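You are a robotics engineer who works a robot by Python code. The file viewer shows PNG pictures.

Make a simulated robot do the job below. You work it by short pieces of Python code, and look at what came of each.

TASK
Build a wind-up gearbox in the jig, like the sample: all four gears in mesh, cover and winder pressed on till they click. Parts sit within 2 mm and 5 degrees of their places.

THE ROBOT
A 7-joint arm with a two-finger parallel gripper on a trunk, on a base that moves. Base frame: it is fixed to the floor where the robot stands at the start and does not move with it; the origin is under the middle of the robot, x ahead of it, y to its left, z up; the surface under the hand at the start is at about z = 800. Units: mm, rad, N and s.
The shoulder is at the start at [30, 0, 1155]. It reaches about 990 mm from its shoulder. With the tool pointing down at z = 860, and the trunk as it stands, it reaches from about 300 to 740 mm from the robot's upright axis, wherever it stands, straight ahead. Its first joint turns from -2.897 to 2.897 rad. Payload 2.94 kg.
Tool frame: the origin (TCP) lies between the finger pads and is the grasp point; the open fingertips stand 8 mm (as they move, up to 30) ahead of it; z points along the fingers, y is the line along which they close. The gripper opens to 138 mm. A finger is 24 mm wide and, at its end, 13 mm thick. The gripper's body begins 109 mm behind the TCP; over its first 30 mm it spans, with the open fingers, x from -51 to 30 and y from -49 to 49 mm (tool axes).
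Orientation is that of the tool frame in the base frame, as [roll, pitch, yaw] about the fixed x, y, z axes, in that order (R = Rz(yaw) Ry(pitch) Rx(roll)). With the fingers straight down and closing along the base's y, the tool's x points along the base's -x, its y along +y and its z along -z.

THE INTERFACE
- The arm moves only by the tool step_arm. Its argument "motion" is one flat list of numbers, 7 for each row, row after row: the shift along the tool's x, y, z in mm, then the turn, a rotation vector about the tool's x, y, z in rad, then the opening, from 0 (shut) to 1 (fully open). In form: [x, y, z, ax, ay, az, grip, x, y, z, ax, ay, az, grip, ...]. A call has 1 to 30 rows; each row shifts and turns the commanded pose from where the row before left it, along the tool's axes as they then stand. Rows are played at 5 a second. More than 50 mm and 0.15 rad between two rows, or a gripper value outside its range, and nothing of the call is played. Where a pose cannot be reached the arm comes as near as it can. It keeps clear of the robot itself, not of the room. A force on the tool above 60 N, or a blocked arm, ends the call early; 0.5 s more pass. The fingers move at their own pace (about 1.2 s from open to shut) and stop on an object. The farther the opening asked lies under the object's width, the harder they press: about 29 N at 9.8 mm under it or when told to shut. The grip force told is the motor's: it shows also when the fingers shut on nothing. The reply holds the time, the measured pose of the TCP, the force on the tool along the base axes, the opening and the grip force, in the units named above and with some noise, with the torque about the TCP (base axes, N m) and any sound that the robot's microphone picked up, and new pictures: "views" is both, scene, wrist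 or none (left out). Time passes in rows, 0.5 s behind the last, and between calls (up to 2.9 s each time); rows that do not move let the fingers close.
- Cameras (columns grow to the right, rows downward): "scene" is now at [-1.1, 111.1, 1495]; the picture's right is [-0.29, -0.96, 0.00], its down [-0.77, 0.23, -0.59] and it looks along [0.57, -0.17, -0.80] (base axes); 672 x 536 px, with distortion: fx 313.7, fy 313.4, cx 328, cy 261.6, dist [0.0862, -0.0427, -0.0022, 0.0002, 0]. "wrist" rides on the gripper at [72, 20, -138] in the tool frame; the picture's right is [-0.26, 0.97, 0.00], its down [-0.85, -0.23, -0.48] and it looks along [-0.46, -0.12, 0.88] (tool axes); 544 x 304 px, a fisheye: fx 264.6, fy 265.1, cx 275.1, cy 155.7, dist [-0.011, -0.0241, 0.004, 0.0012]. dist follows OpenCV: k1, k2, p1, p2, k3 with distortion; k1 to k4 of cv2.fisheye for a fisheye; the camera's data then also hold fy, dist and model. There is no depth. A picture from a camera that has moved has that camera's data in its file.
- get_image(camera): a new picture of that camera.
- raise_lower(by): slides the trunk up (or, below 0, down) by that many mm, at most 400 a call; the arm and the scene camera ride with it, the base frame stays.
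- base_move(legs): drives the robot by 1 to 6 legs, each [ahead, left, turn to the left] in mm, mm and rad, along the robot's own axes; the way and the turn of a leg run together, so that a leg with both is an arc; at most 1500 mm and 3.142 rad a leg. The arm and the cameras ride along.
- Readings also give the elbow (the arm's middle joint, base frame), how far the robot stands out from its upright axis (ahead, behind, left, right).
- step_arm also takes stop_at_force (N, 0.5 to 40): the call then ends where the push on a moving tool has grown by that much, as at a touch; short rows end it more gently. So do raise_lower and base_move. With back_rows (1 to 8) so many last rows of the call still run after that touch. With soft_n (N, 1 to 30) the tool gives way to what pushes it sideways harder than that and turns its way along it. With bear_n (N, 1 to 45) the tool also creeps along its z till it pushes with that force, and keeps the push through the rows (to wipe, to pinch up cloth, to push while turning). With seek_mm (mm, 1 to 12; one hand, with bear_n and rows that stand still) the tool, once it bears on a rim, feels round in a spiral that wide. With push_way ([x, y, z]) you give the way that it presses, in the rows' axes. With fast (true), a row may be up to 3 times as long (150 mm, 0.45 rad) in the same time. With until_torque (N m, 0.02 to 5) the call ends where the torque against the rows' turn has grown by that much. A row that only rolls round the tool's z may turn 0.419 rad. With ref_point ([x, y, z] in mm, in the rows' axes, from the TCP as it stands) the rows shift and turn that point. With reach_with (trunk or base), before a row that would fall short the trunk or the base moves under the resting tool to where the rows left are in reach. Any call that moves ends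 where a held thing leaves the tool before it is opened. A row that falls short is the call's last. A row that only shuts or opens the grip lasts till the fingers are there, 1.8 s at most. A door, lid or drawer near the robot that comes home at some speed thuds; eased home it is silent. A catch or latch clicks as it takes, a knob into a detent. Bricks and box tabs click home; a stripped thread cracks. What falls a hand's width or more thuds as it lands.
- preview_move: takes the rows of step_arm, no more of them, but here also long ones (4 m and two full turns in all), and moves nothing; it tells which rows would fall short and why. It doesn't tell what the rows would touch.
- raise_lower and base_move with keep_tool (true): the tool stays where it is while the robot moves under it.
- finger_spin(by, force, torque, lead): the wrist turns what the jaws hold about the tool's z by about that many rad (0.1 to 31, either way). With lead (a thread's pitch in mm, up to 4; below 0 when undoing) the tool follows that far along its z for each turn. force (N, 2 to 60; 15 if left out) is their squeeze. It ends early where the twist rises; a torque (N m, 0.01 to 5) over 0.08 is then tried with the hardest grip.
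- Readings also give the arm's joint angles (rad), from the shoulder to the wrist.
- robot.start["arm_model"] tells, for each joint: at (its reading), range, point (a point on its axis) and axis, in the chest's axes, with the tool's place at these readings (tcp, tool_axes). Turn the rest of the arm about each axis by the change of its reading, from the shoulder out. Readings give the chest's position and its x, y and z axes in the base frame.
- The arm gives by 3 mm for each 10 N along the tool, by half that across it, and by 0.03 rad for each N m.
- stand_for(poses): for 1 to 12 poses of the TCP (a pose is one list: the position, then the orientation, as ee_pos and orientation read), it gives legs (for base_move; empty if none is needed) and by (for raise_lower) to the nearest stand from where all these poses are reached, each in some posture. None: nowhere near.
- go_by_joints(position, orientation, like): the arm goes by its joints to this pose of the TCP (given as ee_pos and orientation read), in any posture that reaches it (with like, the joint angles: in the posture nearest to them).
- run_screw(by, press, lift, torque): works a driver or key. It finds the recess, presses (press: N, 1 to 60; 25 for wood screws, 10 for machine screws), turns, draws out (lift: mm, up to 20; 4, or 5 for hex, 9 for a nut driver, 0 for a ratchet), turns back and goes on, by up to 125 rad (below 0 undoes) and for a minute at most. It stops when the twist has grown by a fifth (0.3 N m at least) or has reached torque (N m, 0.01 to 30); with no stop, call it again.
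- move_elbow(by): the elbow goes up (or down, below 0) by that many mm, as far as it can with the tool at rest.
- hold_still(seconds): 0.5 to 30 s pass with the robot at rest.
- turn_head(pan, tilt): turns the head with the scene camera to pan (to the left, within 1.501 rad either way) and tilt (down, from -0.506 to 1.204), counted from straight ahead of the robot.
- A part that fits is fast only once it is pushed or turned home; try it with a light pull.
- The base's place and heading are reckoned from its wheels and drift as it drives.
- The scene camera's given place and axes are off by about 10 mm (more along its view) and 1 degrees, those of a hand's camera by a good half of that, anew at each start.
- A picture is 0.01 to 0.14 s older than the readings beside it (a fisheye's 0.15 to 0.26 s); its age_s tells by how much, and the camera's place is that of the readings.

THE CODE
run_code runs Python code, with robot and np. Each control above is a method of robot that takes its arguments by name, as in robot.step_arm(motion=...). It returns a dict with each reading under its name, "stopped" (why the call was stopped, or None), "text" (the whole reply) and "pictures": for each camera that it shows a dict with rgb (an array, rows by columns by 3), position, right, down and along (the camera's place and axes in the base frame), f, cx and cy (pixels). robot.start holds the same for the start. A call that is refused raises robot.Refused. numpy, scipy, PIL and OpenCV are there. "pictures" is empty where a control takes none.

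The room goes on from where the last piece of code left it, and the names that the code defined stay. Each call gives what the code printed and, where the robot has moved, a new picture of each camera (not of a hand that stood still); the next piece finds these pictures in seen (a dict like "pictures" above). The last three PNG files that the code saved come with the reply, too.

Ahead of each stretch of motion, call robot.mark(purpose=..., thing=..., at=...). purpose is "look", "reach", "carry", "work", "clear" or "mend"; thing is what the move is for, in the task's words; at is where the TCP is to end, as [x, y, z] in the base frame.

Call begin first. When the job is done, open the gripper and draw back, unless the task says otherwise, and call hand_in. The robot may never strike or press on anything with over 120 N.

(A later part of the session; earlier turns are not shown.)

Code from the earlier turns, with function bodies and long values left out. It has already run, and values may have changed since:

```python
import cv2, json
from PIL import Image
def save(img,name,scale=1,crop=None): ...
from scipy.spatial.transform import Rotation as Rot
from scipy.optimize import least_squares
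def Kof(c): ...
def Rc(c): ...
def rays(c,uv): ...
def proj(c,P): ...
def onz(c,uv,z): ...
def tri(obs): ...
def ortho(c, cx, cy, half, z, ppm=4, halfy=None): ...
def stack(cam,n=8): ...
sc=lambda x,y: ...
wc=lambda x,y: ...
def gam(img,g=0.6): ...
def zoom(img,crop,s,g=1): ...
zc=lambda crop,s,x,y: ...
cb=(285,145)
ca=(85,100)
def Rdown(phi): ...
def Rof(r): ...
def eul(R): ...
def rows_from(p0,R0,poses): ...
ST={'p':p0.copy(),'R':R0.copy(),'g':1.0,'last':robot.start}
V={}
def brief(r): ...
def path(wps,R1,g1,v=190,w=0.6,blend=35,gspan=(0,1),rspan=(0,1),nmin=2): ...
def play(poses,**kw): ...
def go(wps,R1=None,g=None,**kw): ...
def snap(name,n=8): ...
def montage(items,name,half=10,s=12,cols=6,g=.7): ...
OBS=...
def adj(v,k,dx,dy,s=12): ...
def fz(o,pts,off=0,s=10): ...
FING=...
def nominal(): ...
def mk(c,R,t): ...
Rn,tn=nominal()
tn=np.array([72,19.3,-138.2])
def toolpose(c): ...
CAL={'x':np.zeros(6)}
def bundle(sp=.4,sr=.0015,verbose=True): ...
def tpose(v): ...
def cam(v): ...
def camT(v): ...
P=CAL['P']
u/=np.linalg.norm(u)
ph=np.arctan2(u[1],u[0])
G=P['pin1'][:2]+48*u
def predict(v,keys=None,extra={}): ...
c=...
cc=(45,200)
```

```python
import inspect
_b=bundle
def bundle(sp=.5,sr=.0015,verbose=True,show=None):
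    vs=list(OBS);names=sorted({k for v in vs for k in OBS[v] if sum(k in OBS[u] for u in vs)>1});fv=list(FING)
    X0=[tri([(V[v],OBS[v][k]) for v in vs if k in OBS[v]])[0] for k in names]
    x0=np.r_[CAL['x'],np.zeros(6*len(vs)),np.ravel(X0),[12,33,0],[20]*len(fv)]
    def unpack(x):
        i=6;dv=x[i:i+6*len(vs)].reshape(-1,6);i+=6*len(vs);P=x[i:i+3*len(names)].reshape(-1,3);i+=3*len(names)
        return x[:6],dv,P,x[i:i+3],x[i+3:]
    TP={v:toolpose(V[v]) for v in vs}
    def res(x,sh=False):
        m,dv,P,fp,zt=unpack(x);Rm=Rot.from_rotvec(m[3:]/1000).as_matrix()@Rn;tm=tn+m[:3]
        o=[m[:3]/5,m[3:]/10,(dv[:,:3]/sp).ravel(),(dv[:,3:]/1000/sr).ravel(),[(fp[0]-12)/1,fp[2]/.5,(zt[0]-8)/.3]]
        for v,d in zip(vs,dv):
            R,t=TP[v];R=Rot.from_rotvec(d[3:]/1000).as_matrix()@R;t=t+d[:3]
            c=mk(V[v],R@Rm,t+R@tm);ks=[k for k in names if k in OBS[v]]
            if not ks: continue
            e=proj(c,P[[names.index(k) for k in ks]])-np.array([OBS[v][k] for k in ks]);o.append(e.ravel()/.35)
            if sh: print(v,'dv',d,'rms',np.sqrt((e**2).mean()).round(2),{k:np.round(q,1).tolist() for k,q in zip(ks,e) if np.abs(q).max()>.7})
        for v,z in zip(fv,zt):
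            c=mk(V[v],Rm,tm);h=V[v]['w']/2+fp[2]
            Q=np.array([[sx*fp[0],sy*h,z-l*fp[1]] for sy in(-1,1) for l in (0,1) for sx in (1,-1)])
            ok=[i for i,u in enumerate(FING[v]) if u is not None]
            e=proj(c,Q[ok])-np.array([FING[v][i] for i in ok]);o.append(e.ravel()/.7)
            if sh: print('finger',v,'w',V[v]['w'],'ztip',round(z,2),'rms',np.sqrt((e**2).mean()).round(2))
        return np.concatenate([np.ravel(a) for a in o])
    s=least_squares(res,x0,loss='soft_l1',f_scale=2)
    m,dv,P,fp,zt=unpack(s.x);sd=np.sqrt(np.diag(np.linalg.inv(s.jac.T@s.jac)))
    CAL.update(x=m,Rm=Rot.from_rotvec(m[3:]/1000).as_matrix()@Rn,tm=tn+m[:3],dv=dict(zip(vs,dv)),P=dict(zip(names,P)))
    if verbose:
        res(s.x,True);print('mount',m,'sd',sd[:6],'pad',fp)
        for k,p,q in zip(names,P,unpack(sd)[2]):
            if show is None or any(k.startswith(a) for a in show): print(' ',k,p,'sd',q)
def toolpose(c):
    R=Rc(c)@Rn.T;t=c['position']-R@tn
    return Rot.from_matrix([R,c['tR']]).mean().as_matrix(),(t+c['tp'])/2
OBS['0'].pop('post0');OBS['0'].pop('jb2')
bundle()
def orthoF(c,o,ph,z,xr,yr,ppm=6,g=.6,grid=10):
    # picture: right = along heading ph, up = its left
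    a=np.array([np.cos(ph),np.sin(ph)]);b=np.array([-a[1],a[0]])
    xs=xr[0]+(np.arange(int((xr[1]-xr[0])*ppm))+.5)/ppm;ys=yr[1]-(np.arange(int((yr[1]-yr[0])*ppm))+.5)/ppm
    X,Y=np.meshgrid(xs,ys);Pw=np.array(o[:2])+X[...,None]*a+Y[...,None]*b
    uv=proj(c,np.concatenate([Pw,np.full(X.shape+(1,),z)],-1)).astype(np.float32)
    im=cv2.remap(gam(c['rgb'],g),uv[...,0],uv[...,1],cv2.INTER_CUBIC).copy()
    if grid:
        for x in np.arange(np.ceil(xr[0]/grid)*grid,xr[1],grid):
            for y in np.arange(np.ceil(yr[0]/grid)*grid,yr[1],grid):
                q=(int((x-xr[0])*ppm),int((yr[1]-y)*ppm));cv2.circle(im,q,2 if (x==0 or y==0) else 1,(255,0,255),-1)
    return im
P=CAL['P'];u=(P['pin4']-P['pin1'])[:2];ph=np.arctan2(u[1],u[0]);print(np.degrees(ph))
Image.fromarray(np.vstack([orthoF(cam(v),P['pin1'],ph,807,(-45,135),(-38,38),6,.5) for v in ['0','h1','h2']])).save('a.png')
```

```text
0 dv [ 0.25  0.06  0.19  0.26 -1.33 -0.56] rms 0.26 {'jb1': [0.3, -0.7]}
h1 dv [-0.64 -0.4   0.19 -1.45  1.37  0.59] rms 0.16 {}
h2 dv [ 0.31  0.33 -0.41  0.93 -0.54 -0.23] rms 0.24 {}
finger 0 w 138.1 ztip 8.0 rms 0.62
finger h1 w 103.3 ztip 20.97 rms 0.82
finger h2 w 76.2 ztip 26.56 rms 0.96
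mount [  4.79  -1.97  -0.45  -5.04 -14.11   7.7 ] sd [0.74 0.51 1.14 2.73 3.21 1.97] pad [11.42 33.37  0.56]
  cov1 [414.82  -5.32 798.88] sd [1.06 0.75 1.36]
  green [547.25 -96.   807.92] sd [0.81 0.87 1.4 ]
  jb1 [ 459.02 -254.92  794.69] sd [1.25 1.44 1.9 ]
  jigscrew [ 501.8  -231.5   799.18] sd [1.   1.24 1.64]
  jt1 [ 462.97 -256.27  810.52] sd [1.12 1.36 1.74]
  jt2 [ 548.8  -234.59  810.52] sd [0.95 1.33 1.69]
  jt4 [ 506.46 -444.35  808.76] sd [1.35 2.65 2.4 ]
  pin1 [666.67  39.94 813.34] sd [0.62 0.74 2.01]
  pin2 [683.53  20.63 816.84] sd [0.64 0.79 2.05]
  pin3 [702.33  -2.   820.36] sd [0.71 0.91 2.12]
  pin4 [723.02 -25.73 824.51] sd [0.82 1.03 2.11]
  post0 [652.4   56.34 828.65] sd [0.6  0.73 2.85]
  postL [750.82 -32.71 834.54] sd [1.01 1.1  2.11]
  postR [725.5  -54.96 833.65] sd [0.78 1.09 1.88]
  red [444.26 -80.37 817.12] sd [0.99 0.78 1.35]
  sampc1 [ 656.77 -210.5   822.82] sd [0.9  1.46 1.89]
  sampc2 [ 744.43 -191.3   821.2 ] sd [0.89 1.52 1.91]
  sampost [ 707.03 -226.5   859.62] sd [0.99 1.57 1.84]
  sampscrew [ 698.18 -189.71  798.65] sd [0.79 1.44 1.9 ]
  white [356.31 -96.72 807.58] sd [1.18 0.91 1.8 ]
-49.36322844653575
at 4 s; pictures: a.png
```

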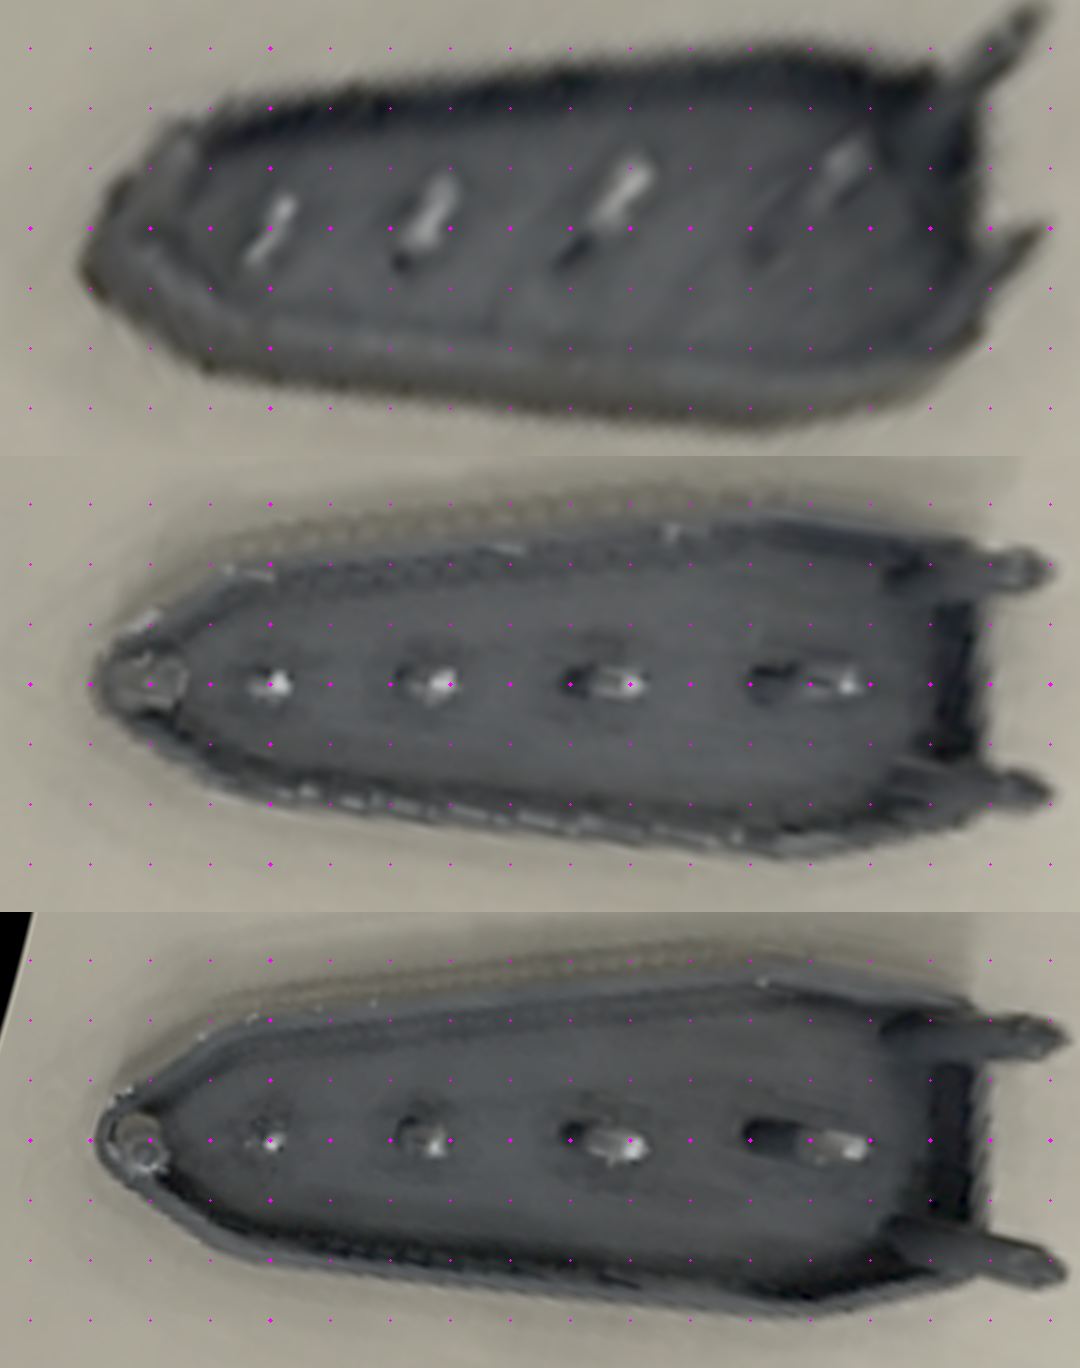

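```python
u=u/np.linalg.norm(u);G=P['pin1'][:2]+48*u;print(G)
ps=path([(G[0]+.2,G[1]+.3,829.8)],Rdown(ph),0.47,v=60)
play(ps)
c=snap('h3');Image.fromarray(zoom(c['rgb'],(180,0,380,240),5,.5)).save('a.png')
```

```text
[697.93   3.51]
t 5.3 pos [699.1, 2.1, 829.8] ori [3.138, 0.002, 2.276] F [0.6, 0.3, 0.2] M [0.0, -0.02, 0.01] w 64.4 gf 0.1 stopped None
  | joints allow a turn about the tool's z of: [2.443, -4.189]
  err [ 0.97 -1.71  0.  ] rot mrad [ 0.81 -4.03 -4.04]
h3 cam in tool [  72.95   20.15 -138.67] along [-460.39 -123.01  879.19]
at 5 s; pictures: scene, wrist, a.png
```

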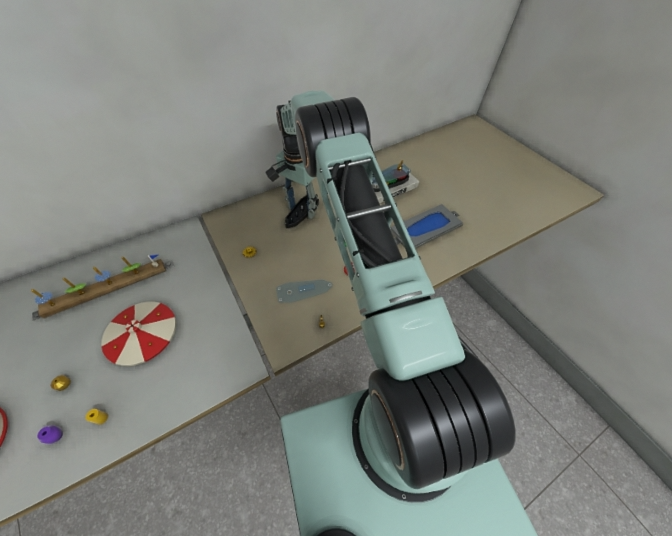

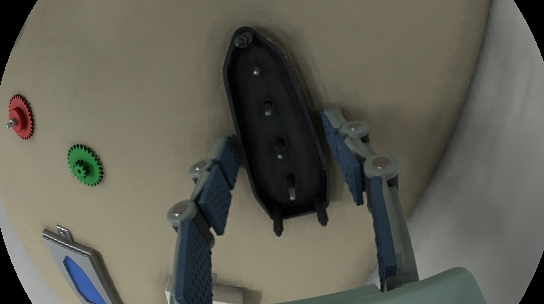

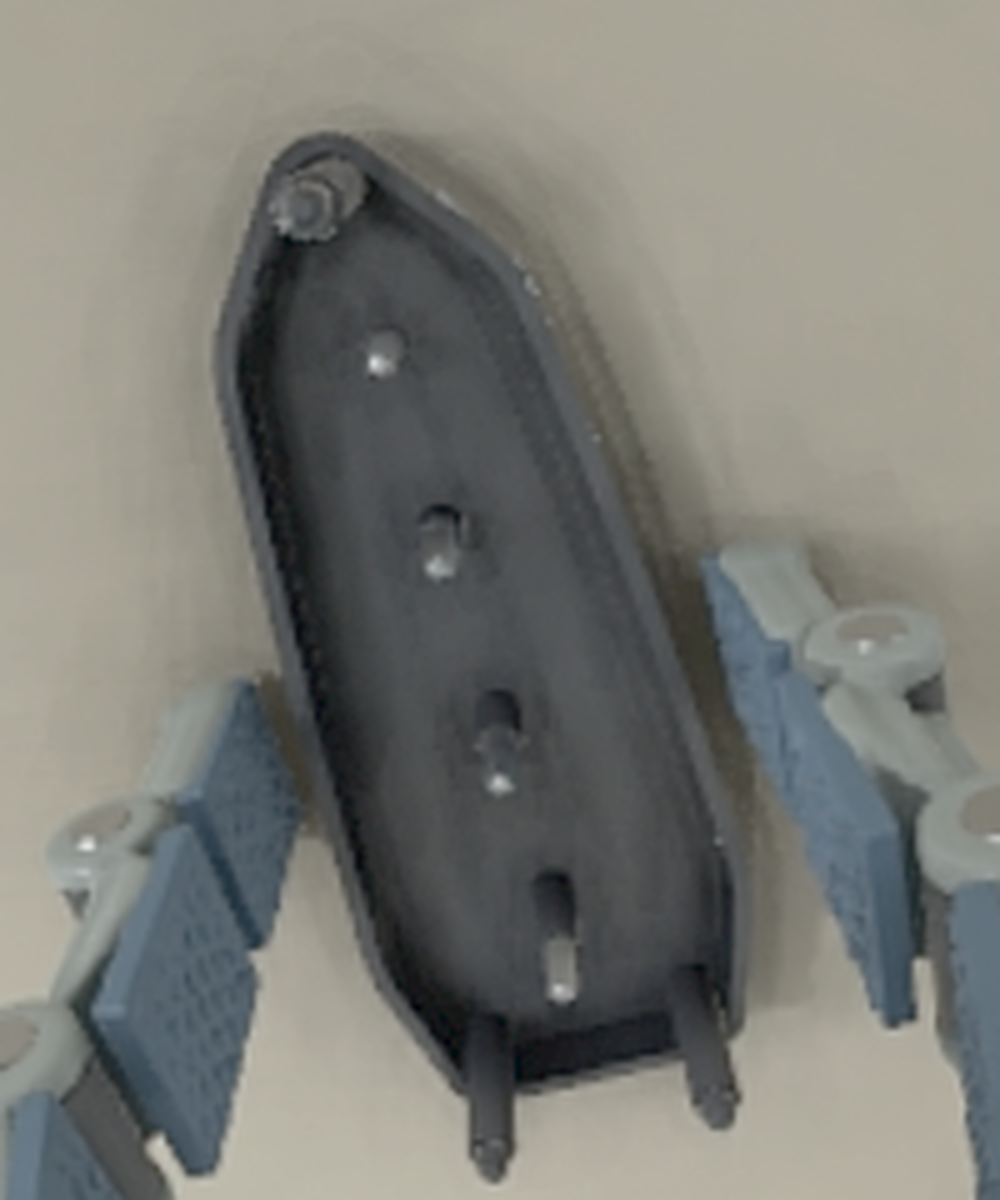

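```python
o3=(180,0)
predict('h3',['green','red','jigscrew','jt2','jb1'],{'pin1':zc(o3,5,381,362),'pin2':zc(o3,5,439,567),'pin3':zc(o3,5,498,785),'pin4':zc(o3,5,563,993),'post0':zc(o3,5,305,210),'postL':zc(o3,5,719,1118),'postR':zc(o3,5,493,1170)})
montage([(k,V['h3'],u) for k,u in OBS['h3'].items()],'a.png')
Image.fromarray(np.hstack([zoom(V['h3']['rgb'],(195,125,255,205),10,.6),zoom(V['h3']['rgb'],(310,95,370,175),10,.6)])).save('b.png')
```

```text
at 5 s; pictures: a.png, b.png
```

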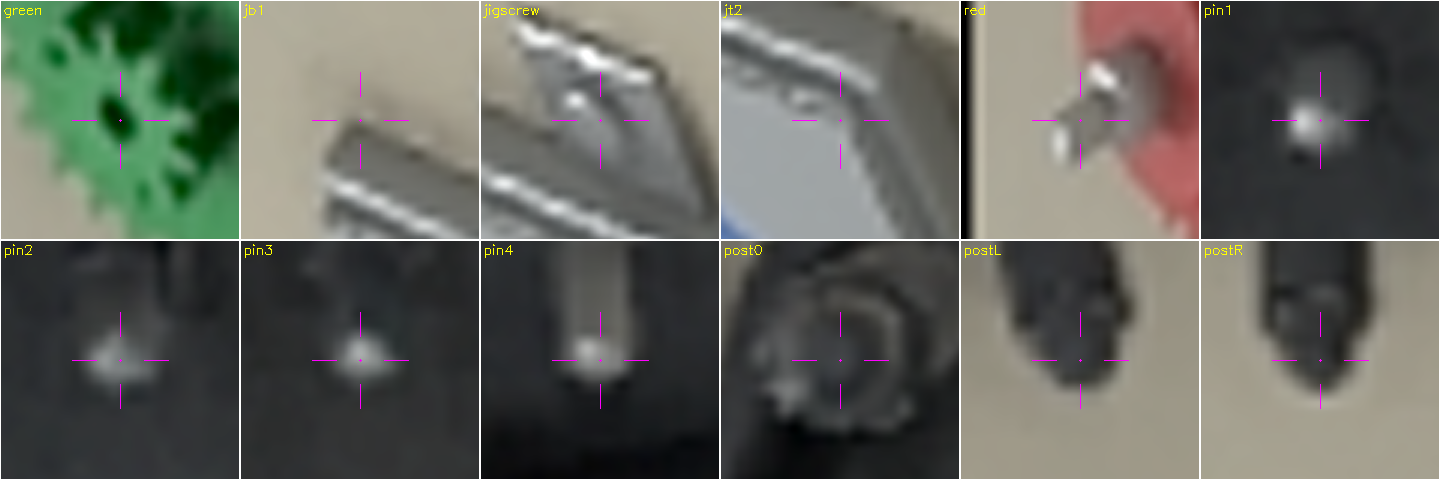

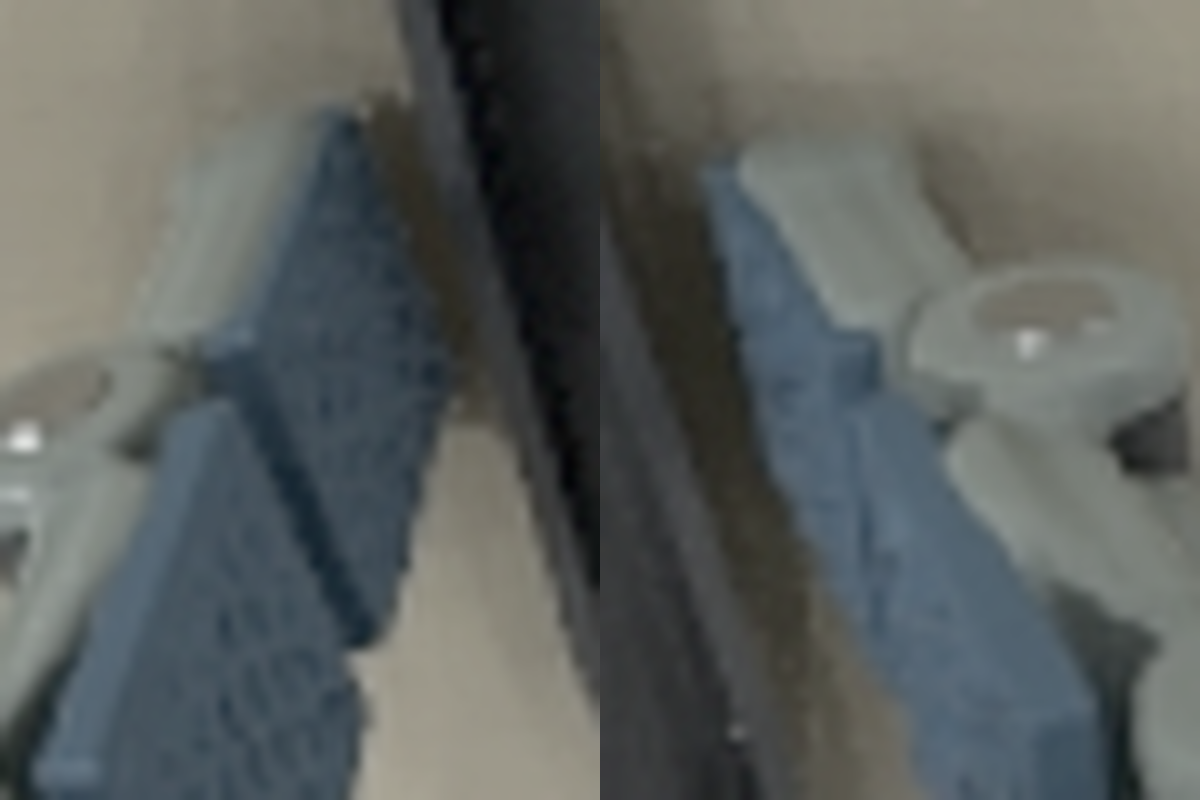

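```python
for k,d in {'green':(-3,0),'jb1':(-4,-2),'jigscrew':(-8,-2),'jt2':(6,0),'red':(-6,14),'pin1':(-2,3),'pin2':(0,4),'pin3':(0,2),'pin4':(0,2),'post0':(-2,0),'postL':(0,16),'postR':(0,16)}.items(): adj('h3',k,*d)
FING['h3']=fz((195,125),[(353,108),(455,375),(250,350),(380,640)])+fz((310,95),[(703,178),(765,470),(835,345)],600)+[None]
bundle()
R,t=tpose('h3')
for k in ['post0','pin1','pin2','pin3','pin4','postL','postR']: print(k,R.T@(CAL['P'][k]-t))
```

```text
0 dv [ 0.3   0.05  0.23  0.28 -1.61 -0.56] rms 0.3 {'jb1': [0.4, -0.9]}
h1 dv [-0.73 -0.49  0.26 -1.58  1.91  1.03] rms 0.21 {}
h2 dv [ 0.12  0.36 -0.55  1.1   0.19  0.24] rms 0.23 {}
h3 dv [ 0.19  0.06  0.   -0.15 -1.02 -1.  ] rms 0.23 {}
finger 0 w 138.1 ztip 8.0 rms 0.61
finger h1 w 103.3 ztip 21.04 rms 0.81
finger h2 w 76.2 ztip 26.68 rms 0.96
finger h3 w 64.4 ztip 27.68 rms 1.22
mount [  4.52  -1.8   -0.75  -4.56 -11.74   7.83] sd [0.66 0.46 1.06 2.47 2.71 1.84] pad [11.39 33.44  0.63]
  cov1 [414.21  -5.29 799.35] sd [0.91 0.71 1.28]
  green [546.77 -96.12 807.76] sd [0.68 0.78 1.19]
  jb1 [ 458.22 -254.99  794.53] sd [1.08 1.3  1.52]
  jigscrew [ 501.14 -231.39  799.32] sd [0.86 1.11 1.37]
  jt1 [ 462.48 -256.53  810.44] sd [1.   1.26 1.58]
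  jt2 [ 548.66 -235.2   809.76] sd [0.81 1.18 1.38]
  jt4 [ 506.04 -445.18  808.2 ] sd [1.23 2.41 2.13]
  pin1 [666.51  40.2  812.02] sd [0.49 0.64 1.85]
  pin2 [683.27  20.67 816.03] sd [0.51 0.7  1.77]
  pin3 [701.96  -2.03 819.7 ] sd [0.59 0.83 1.78]
  pin4 [722.73 -25.65 824.54] sd [0.67 0.92 1.7 ]
  post0 [652.1   56.28 828.64] sd [0.49 0.62 2.54]
  postL [751.23 -33.09 832.95] sd [0.87 1.01 1.73]
  postR [725.51 -55.11 832.98] sd [0.63 0.97 1.52]
  red [443.93 -80.5  817.81] sd [0.89 0.73 1.19]
  sampc1 [ 656.5  -210.75  822.3 ] sd [0.83 1.36 1.69]
  sampc2 [ 744.36 -191.6   820.38] sd [0.8  1.4  1.63]
  sampost [ 706.92 -226.77  859.02] sd [0.94 1.46 1.64]
  sampscrew [ 697.96 -189.99  797.9 ] sd [0.69 1.33 1.63]
  white [355.76 -96.71 808.19] sd [1.03 0.88 1.72]
post0 [71.29 -1.52  1.17]
pin1 [49.75 -1.04 17.84]
pin2 [23.99 -0.89 13.9 ]
pin3 [-5.41 -1.31 10.3 ]
pin4 [-36.87  -0.74   5.55]
postL [-61.02  16.21  -2.71]
postR [-61.14 -17.65  -2.93]
at 5 s; pictures: none, as the robot has not moved
```

```python
def grip(g,n=1,**kw): return play([(ST['p'],ST['R'],g)]*n,**kw)
grip(0.28)
c=snap('h4');Image.fromarray(zoom(c['rgb'],(180,0,380,240),5,.5)).save('a.png')
```

```text
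t 6.1 pos [699.1, 2.1, 829.9] ori [3.138, 0.002, 2.276] F [0.3, 0.4, 0.4] M [0.01, 0.01, 0.02] w 54.4 gf 28.8 stopped None
  | mean force: [0.08, -0.12, 0.46] | joints allow a turn about the tool's z of: [2.443, -4.189]
  err [ 0.97 -1.71  0.1 ] rot mrad [ 0.81 -4.03 -4.04]
h4 cam in tool [  72.89   20.23 -138.77] along [-460.61 -123.06  879.09]
at 6 s; pictures: scene, wrist, a.png
```

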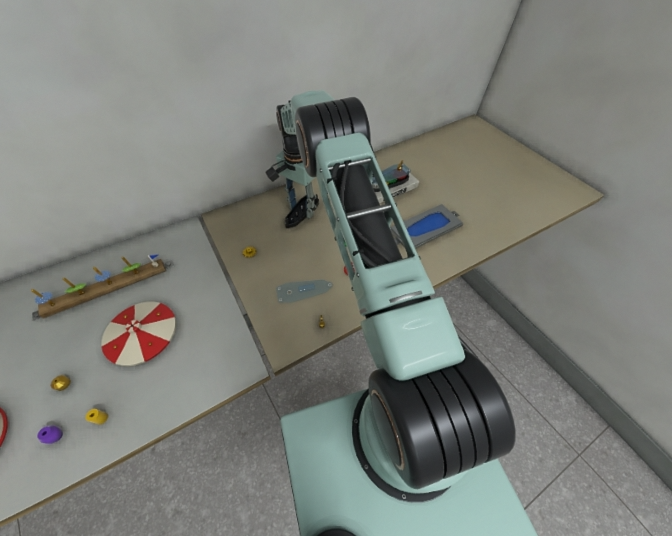

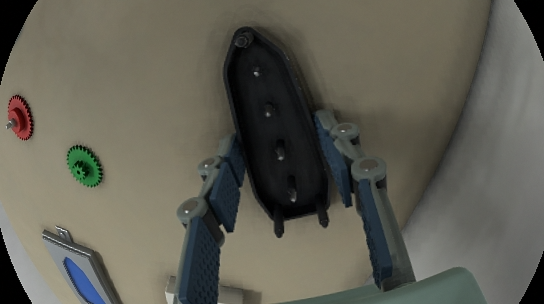

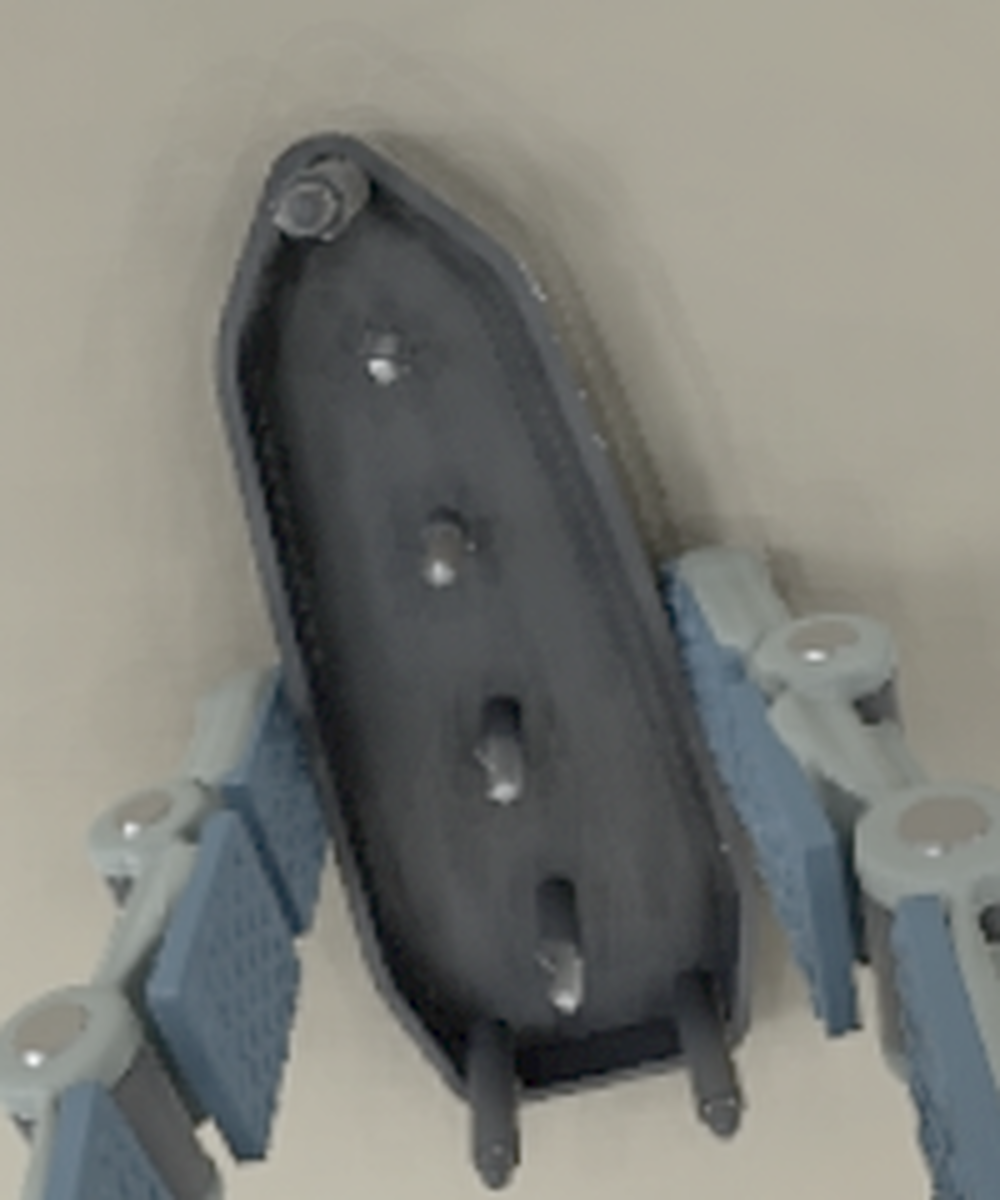

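```python
def shift(a,b,uv,h=14):
    x,y=int(uv[0]),int(uv[1]);x=max(x,h)
    A=cv2.cvtColor(a['rgb'],cv2.COLOR_RGB2GRAY).astype(np.float32)[y-h:y+h,x-h:x+h];B=cv2.cvtColor(b['rgb'],cv2.COLOR_RGB2GRAY).astype(np.float32)[y-h:y+h,x-h:x+h]
    Wm=np.eye(2,3,dtype=np.float32);cc_,Wm=cv2.findTransformECC(A,B,Wm,cv2.MOTION_TRANSLATION,(3,100,1e-5),None,3);return Wm[:,2]
for k in ['green','red','jigscrew','jt2','pin2','post0','postL']: print(k,shift(V['h3'],V['h4'],OBS['h3'][k]))
print(V['h3']['age_s'],V['h4']['age_s'],V['h3']['position'],V['h4']['position'])
P=CAL['P'];d=P['jt4']-P['jt1'];pj=np.arctan2(d[1],d[0]);d2=P['jt2']-P['jt1'];print(np.degrees(pj),np.degrees(np.arctan2(d2[1],d2[0]))-90)
J0=(P['jt1']+P['jt2'])/2;print(J0)
Image.fromarray(np.vstack([orthoF(cam(v),J0,pj,810,(-10,200),(-50,50),5,.8) for v in ['0','h2']])).save('a.png')
```

```text
green [-0.71  0.95]
red [-0.97  0.75]
jigscrew [-0.3   0.98]
jt2 [-0.31  1.05]
pin2 [0.38 1.  ]
post0 [0.34 0.08]
postL [0.86 1.31]
0.179 0.176 [666.6  70.6 968.4] [666.7  70.6 968.6]
-76.99936286614445 -76.09430643941732
[ 505.57 -245.86  810.1 ]
at 6 s; pictures: a.png
```

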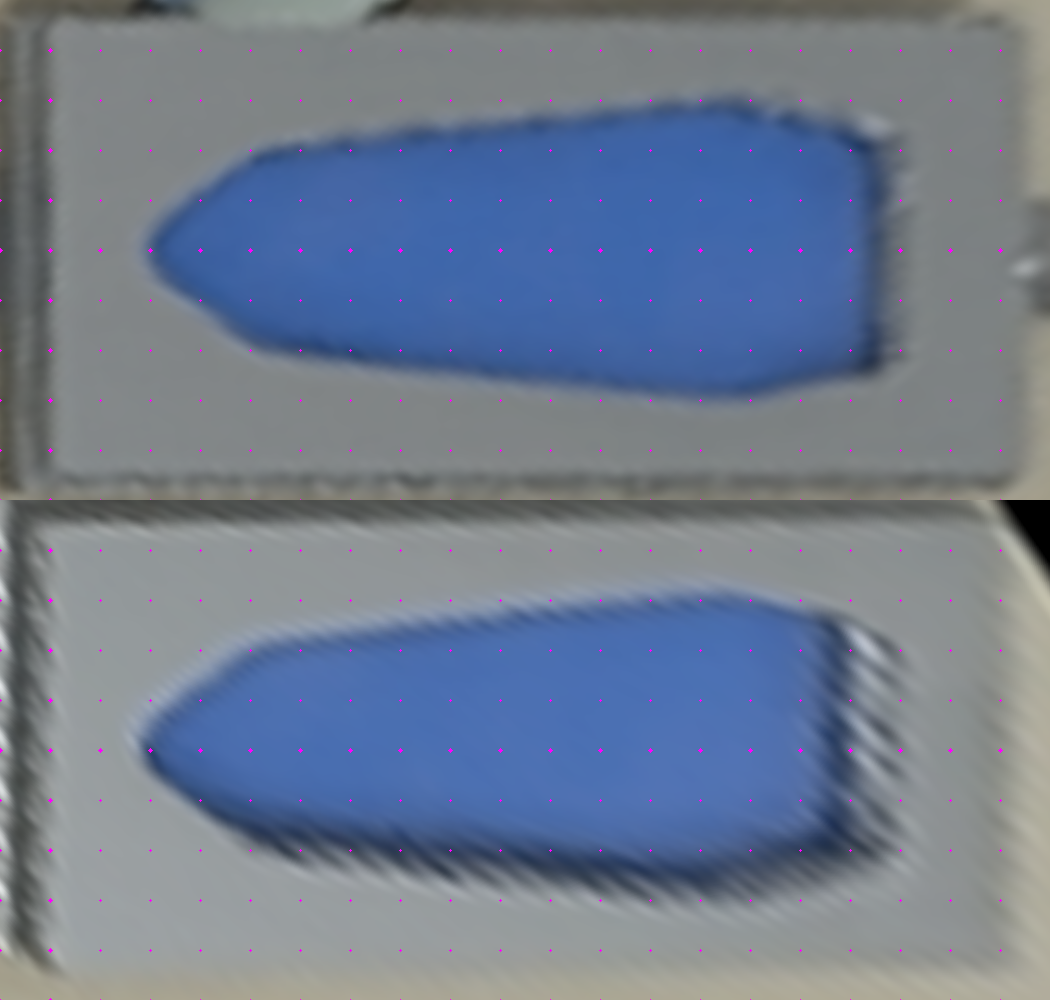

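```python
OBS['h4']={k:tuple(np.array(OBS['h3'][k])+shift(V['h3'],V['h4'],OBS['h3'][k])) for k in ['green','red','jigscrew','jt2']}
OBS['h4']['jb1']=tuple(np.array(OBS['h3']['jb1'])+[-.5,.95])
def fr(o,ph,pts,z):
    a=np.array([np.cos(ph),np.sin(ph)]);b=np.array([-a[1],a[0]]);pts=np.array(pts,float).reshape(-1,2)
    Q=np.array(o[:2])+pts[:,:1]*a+pts[:,1:]*b;return np.c_[Q,np.full(len(Q),z)]
pj=np.radians(-76.8)
pk=fr(J0,pj,[(20,0),(42,20),(135,30),(168,23),(168,-23),(135,-30),(42,-20)],810)
def simcam(p,R): return mk(V['h4'],R@CAL['Rm'],np.array(p)+R@CAL['tm'])
im=cv2.resize(V['h4']['rgb'],None,fx=2.5,fy=2.5)
for (p,h),col in zip([((590,-200,884),-70),((590,-260,884),-75),((600,-300,890),-77),((560,-170,884),-70),((520,-200,884),-77)],[(255,0,0),(0,255,0),(0,0,255),(255,255,0),(255,0,255)]):
    cv2.polylines(im,[(proj(simcam(p,Rdown(np.radians(h))),pk)*2.5).astype(np.int32)],True,col,2)
Image.fromarray(im).save('a.png')
```

```text
at 6 s; pictures: a.png
```

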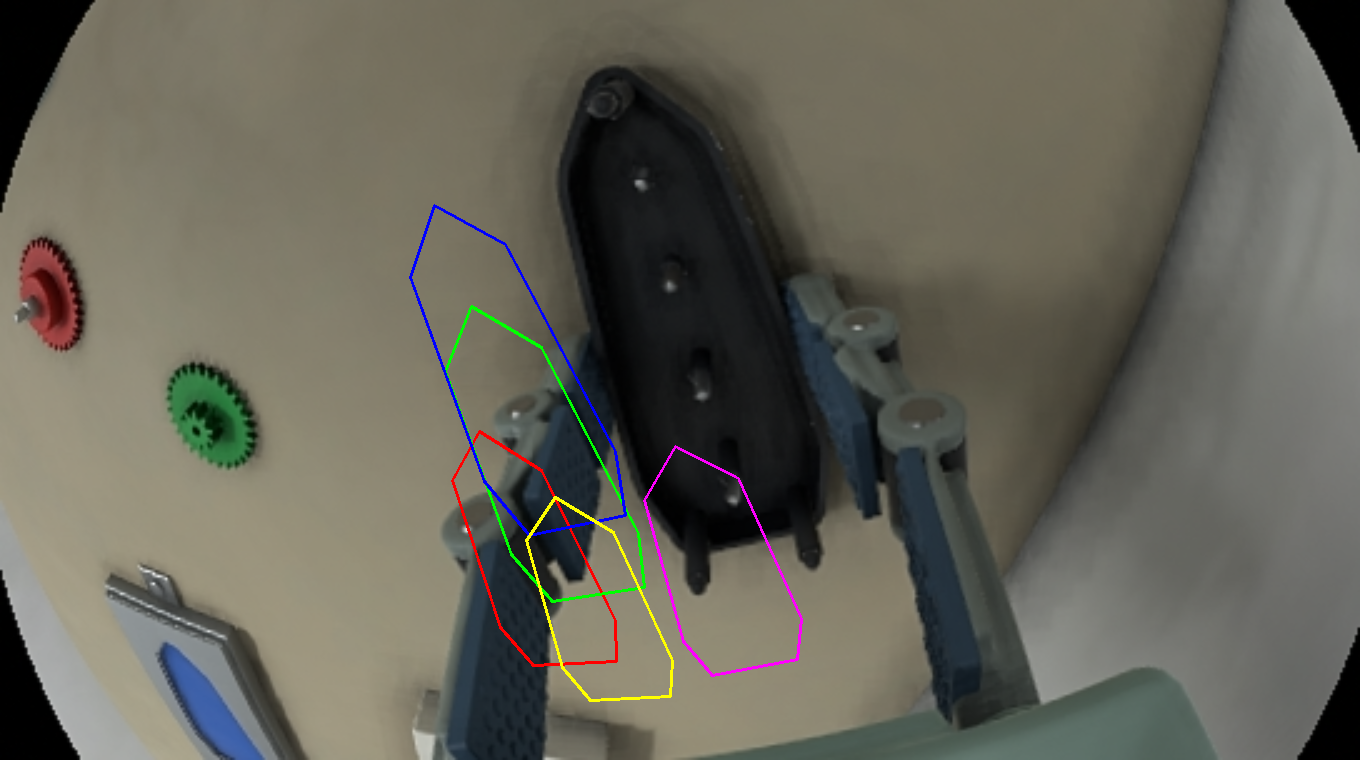

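```python
def go(wps,R1=None,g=None,still=2,**kw):
    pk={k:kw.pop(k) for k in ['v','w','blend','gspan','rspan','nmin'] if k in kw}
    if np.ndim(wps)==1: wps=[wps]
    ps=path(wps,ST['R'] if R1 is None else R1,ST['g'] if g is None else g,**pk)
    return play(ps+[ps[-1]]*min(still,30-len(ps)),**kw)
robot.mark(purpose='carry',thing='gearbox housing to the jig',at=[528,-342,841])
p=ST['p']
go([(p[0]-3,p[1]-3,885),(610,-140,888),(590,-295,882)],Rdown(np.radians(-74)),v=170,rspan=(.08,1),blend=45)
c=snap('j1');save(c['rgb'],'a.png',3)
for k in ['pin2','post0','postL','postR']: print(k,shift(V['h4'],V['j1'],OBS['h3'][k],8))
```

```text
t 9.5 pos [590.0, -296.9, 883.6] ori [3.141, 0.004, 1.846] F [-0.3, 0.0, -0.3] M [-0.01, 0.01, 0.04] w 54.4 gf 28.4 stopped None
  | mean force: [0.17, -0.26, -0.76] | joints allow a turn about the tool's z of: [2.618, -4.189]
  err [ 0.  -1.9  1.6] rot mrad [-3.69 -1.66 -4.05]
j1 cam in tool [  72.63   18.77 -137.48] along [-459.4  -126.04  879.27]
pin2 [-0.4  -0.04]
post0 [0.19 0.11]
postL [0.11 0.  ]
postR [-0.13 -0.22]
at 9 s; pictures: scene, wrist, a.png
```

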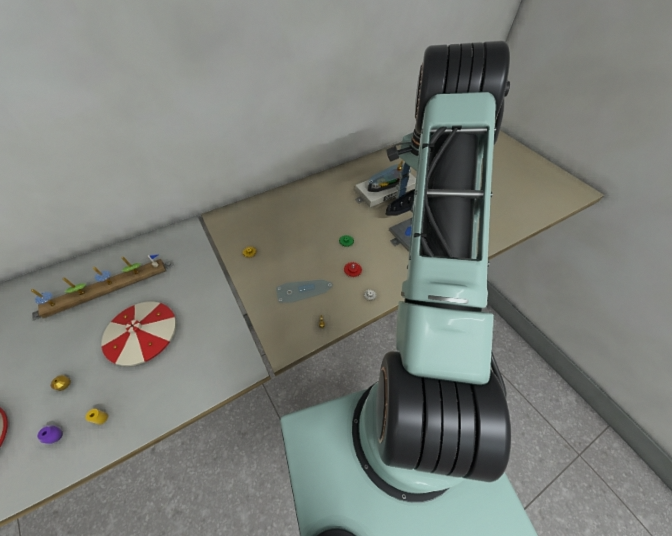

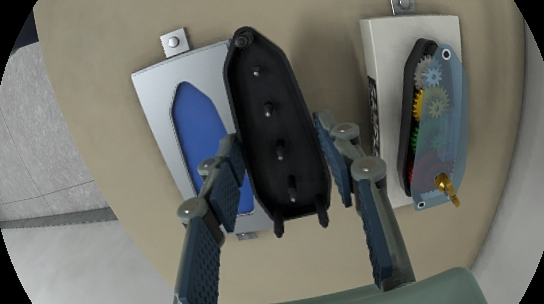

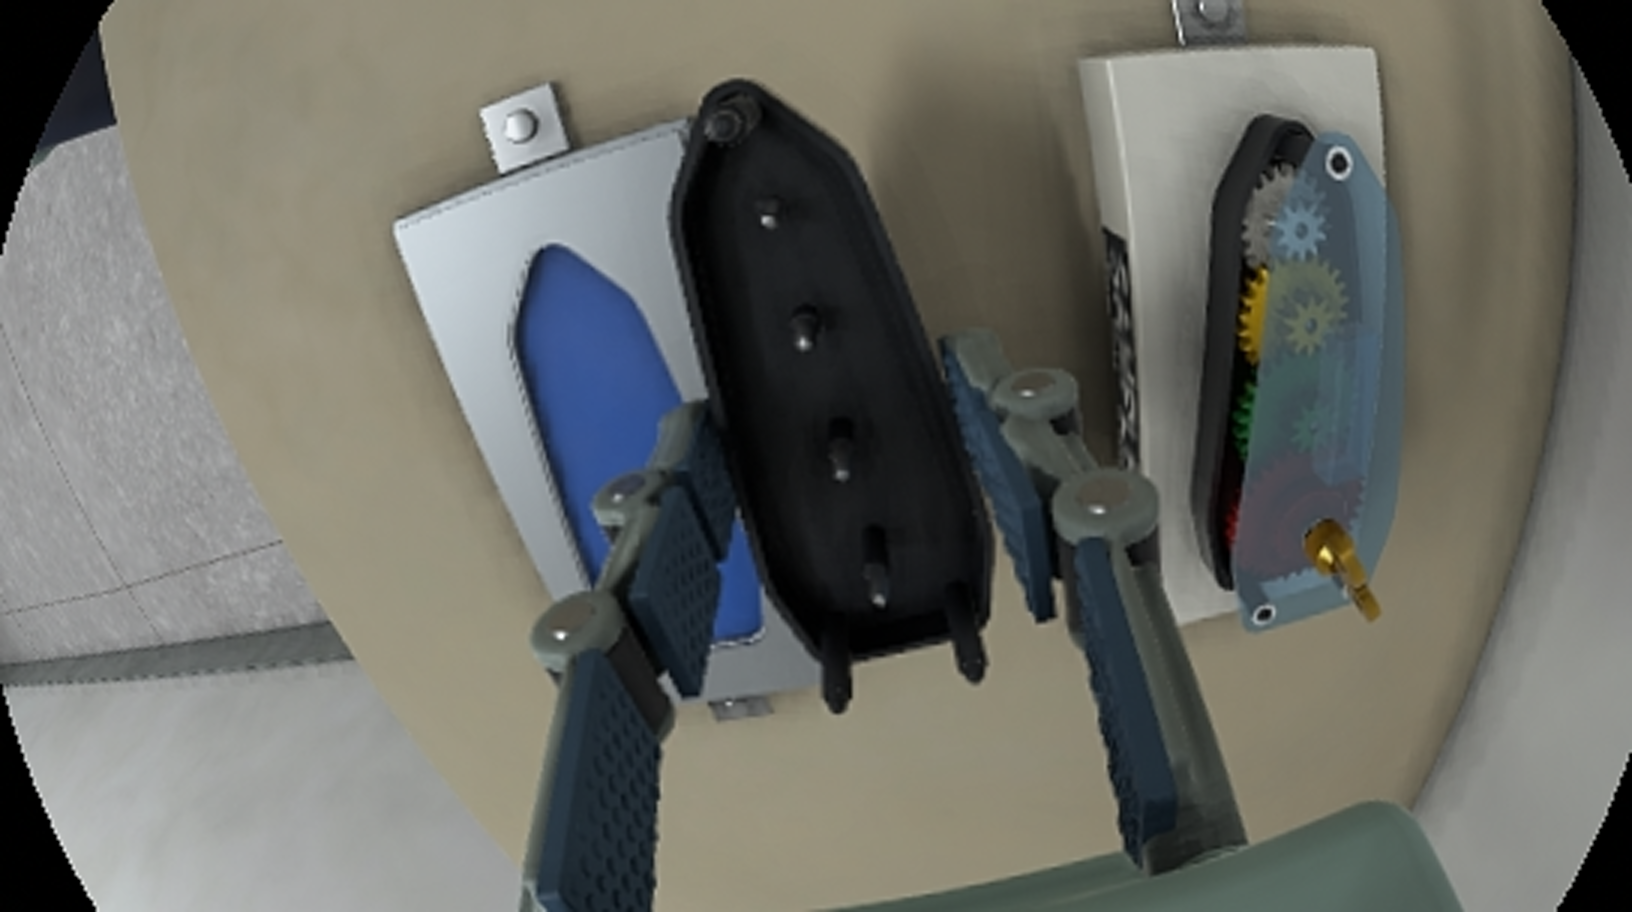

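```python
predict('j1',['jigscrew','jt1','jb1','sampc1','sampc2','sampost','sampscrew'])
OBS['j1']['sampscrew']=wc(1212,8)
OBS['j1']['jigscrew2']=wc(740,706);OBS['0']['jigscrew2']=zc(ca,7,140,545)
montage([(k,V['j1'],u) for k,u in OBS['j1'].items()]+[('js2 0',V['0'],OBS['0']['jigscrew2'])],'a.png')
Image.fromarray(zoom(V['j1']['rgb'],(385,30,480,220),7,.7)).save('b.png')
Image.fromarray(orthoF(cam('j1'),J0,pj,810,(-30,200),(-55,55),6,.8)).save('c.png')
```

```text
at 9 s; pictures: a.png, b.png, c.png
```

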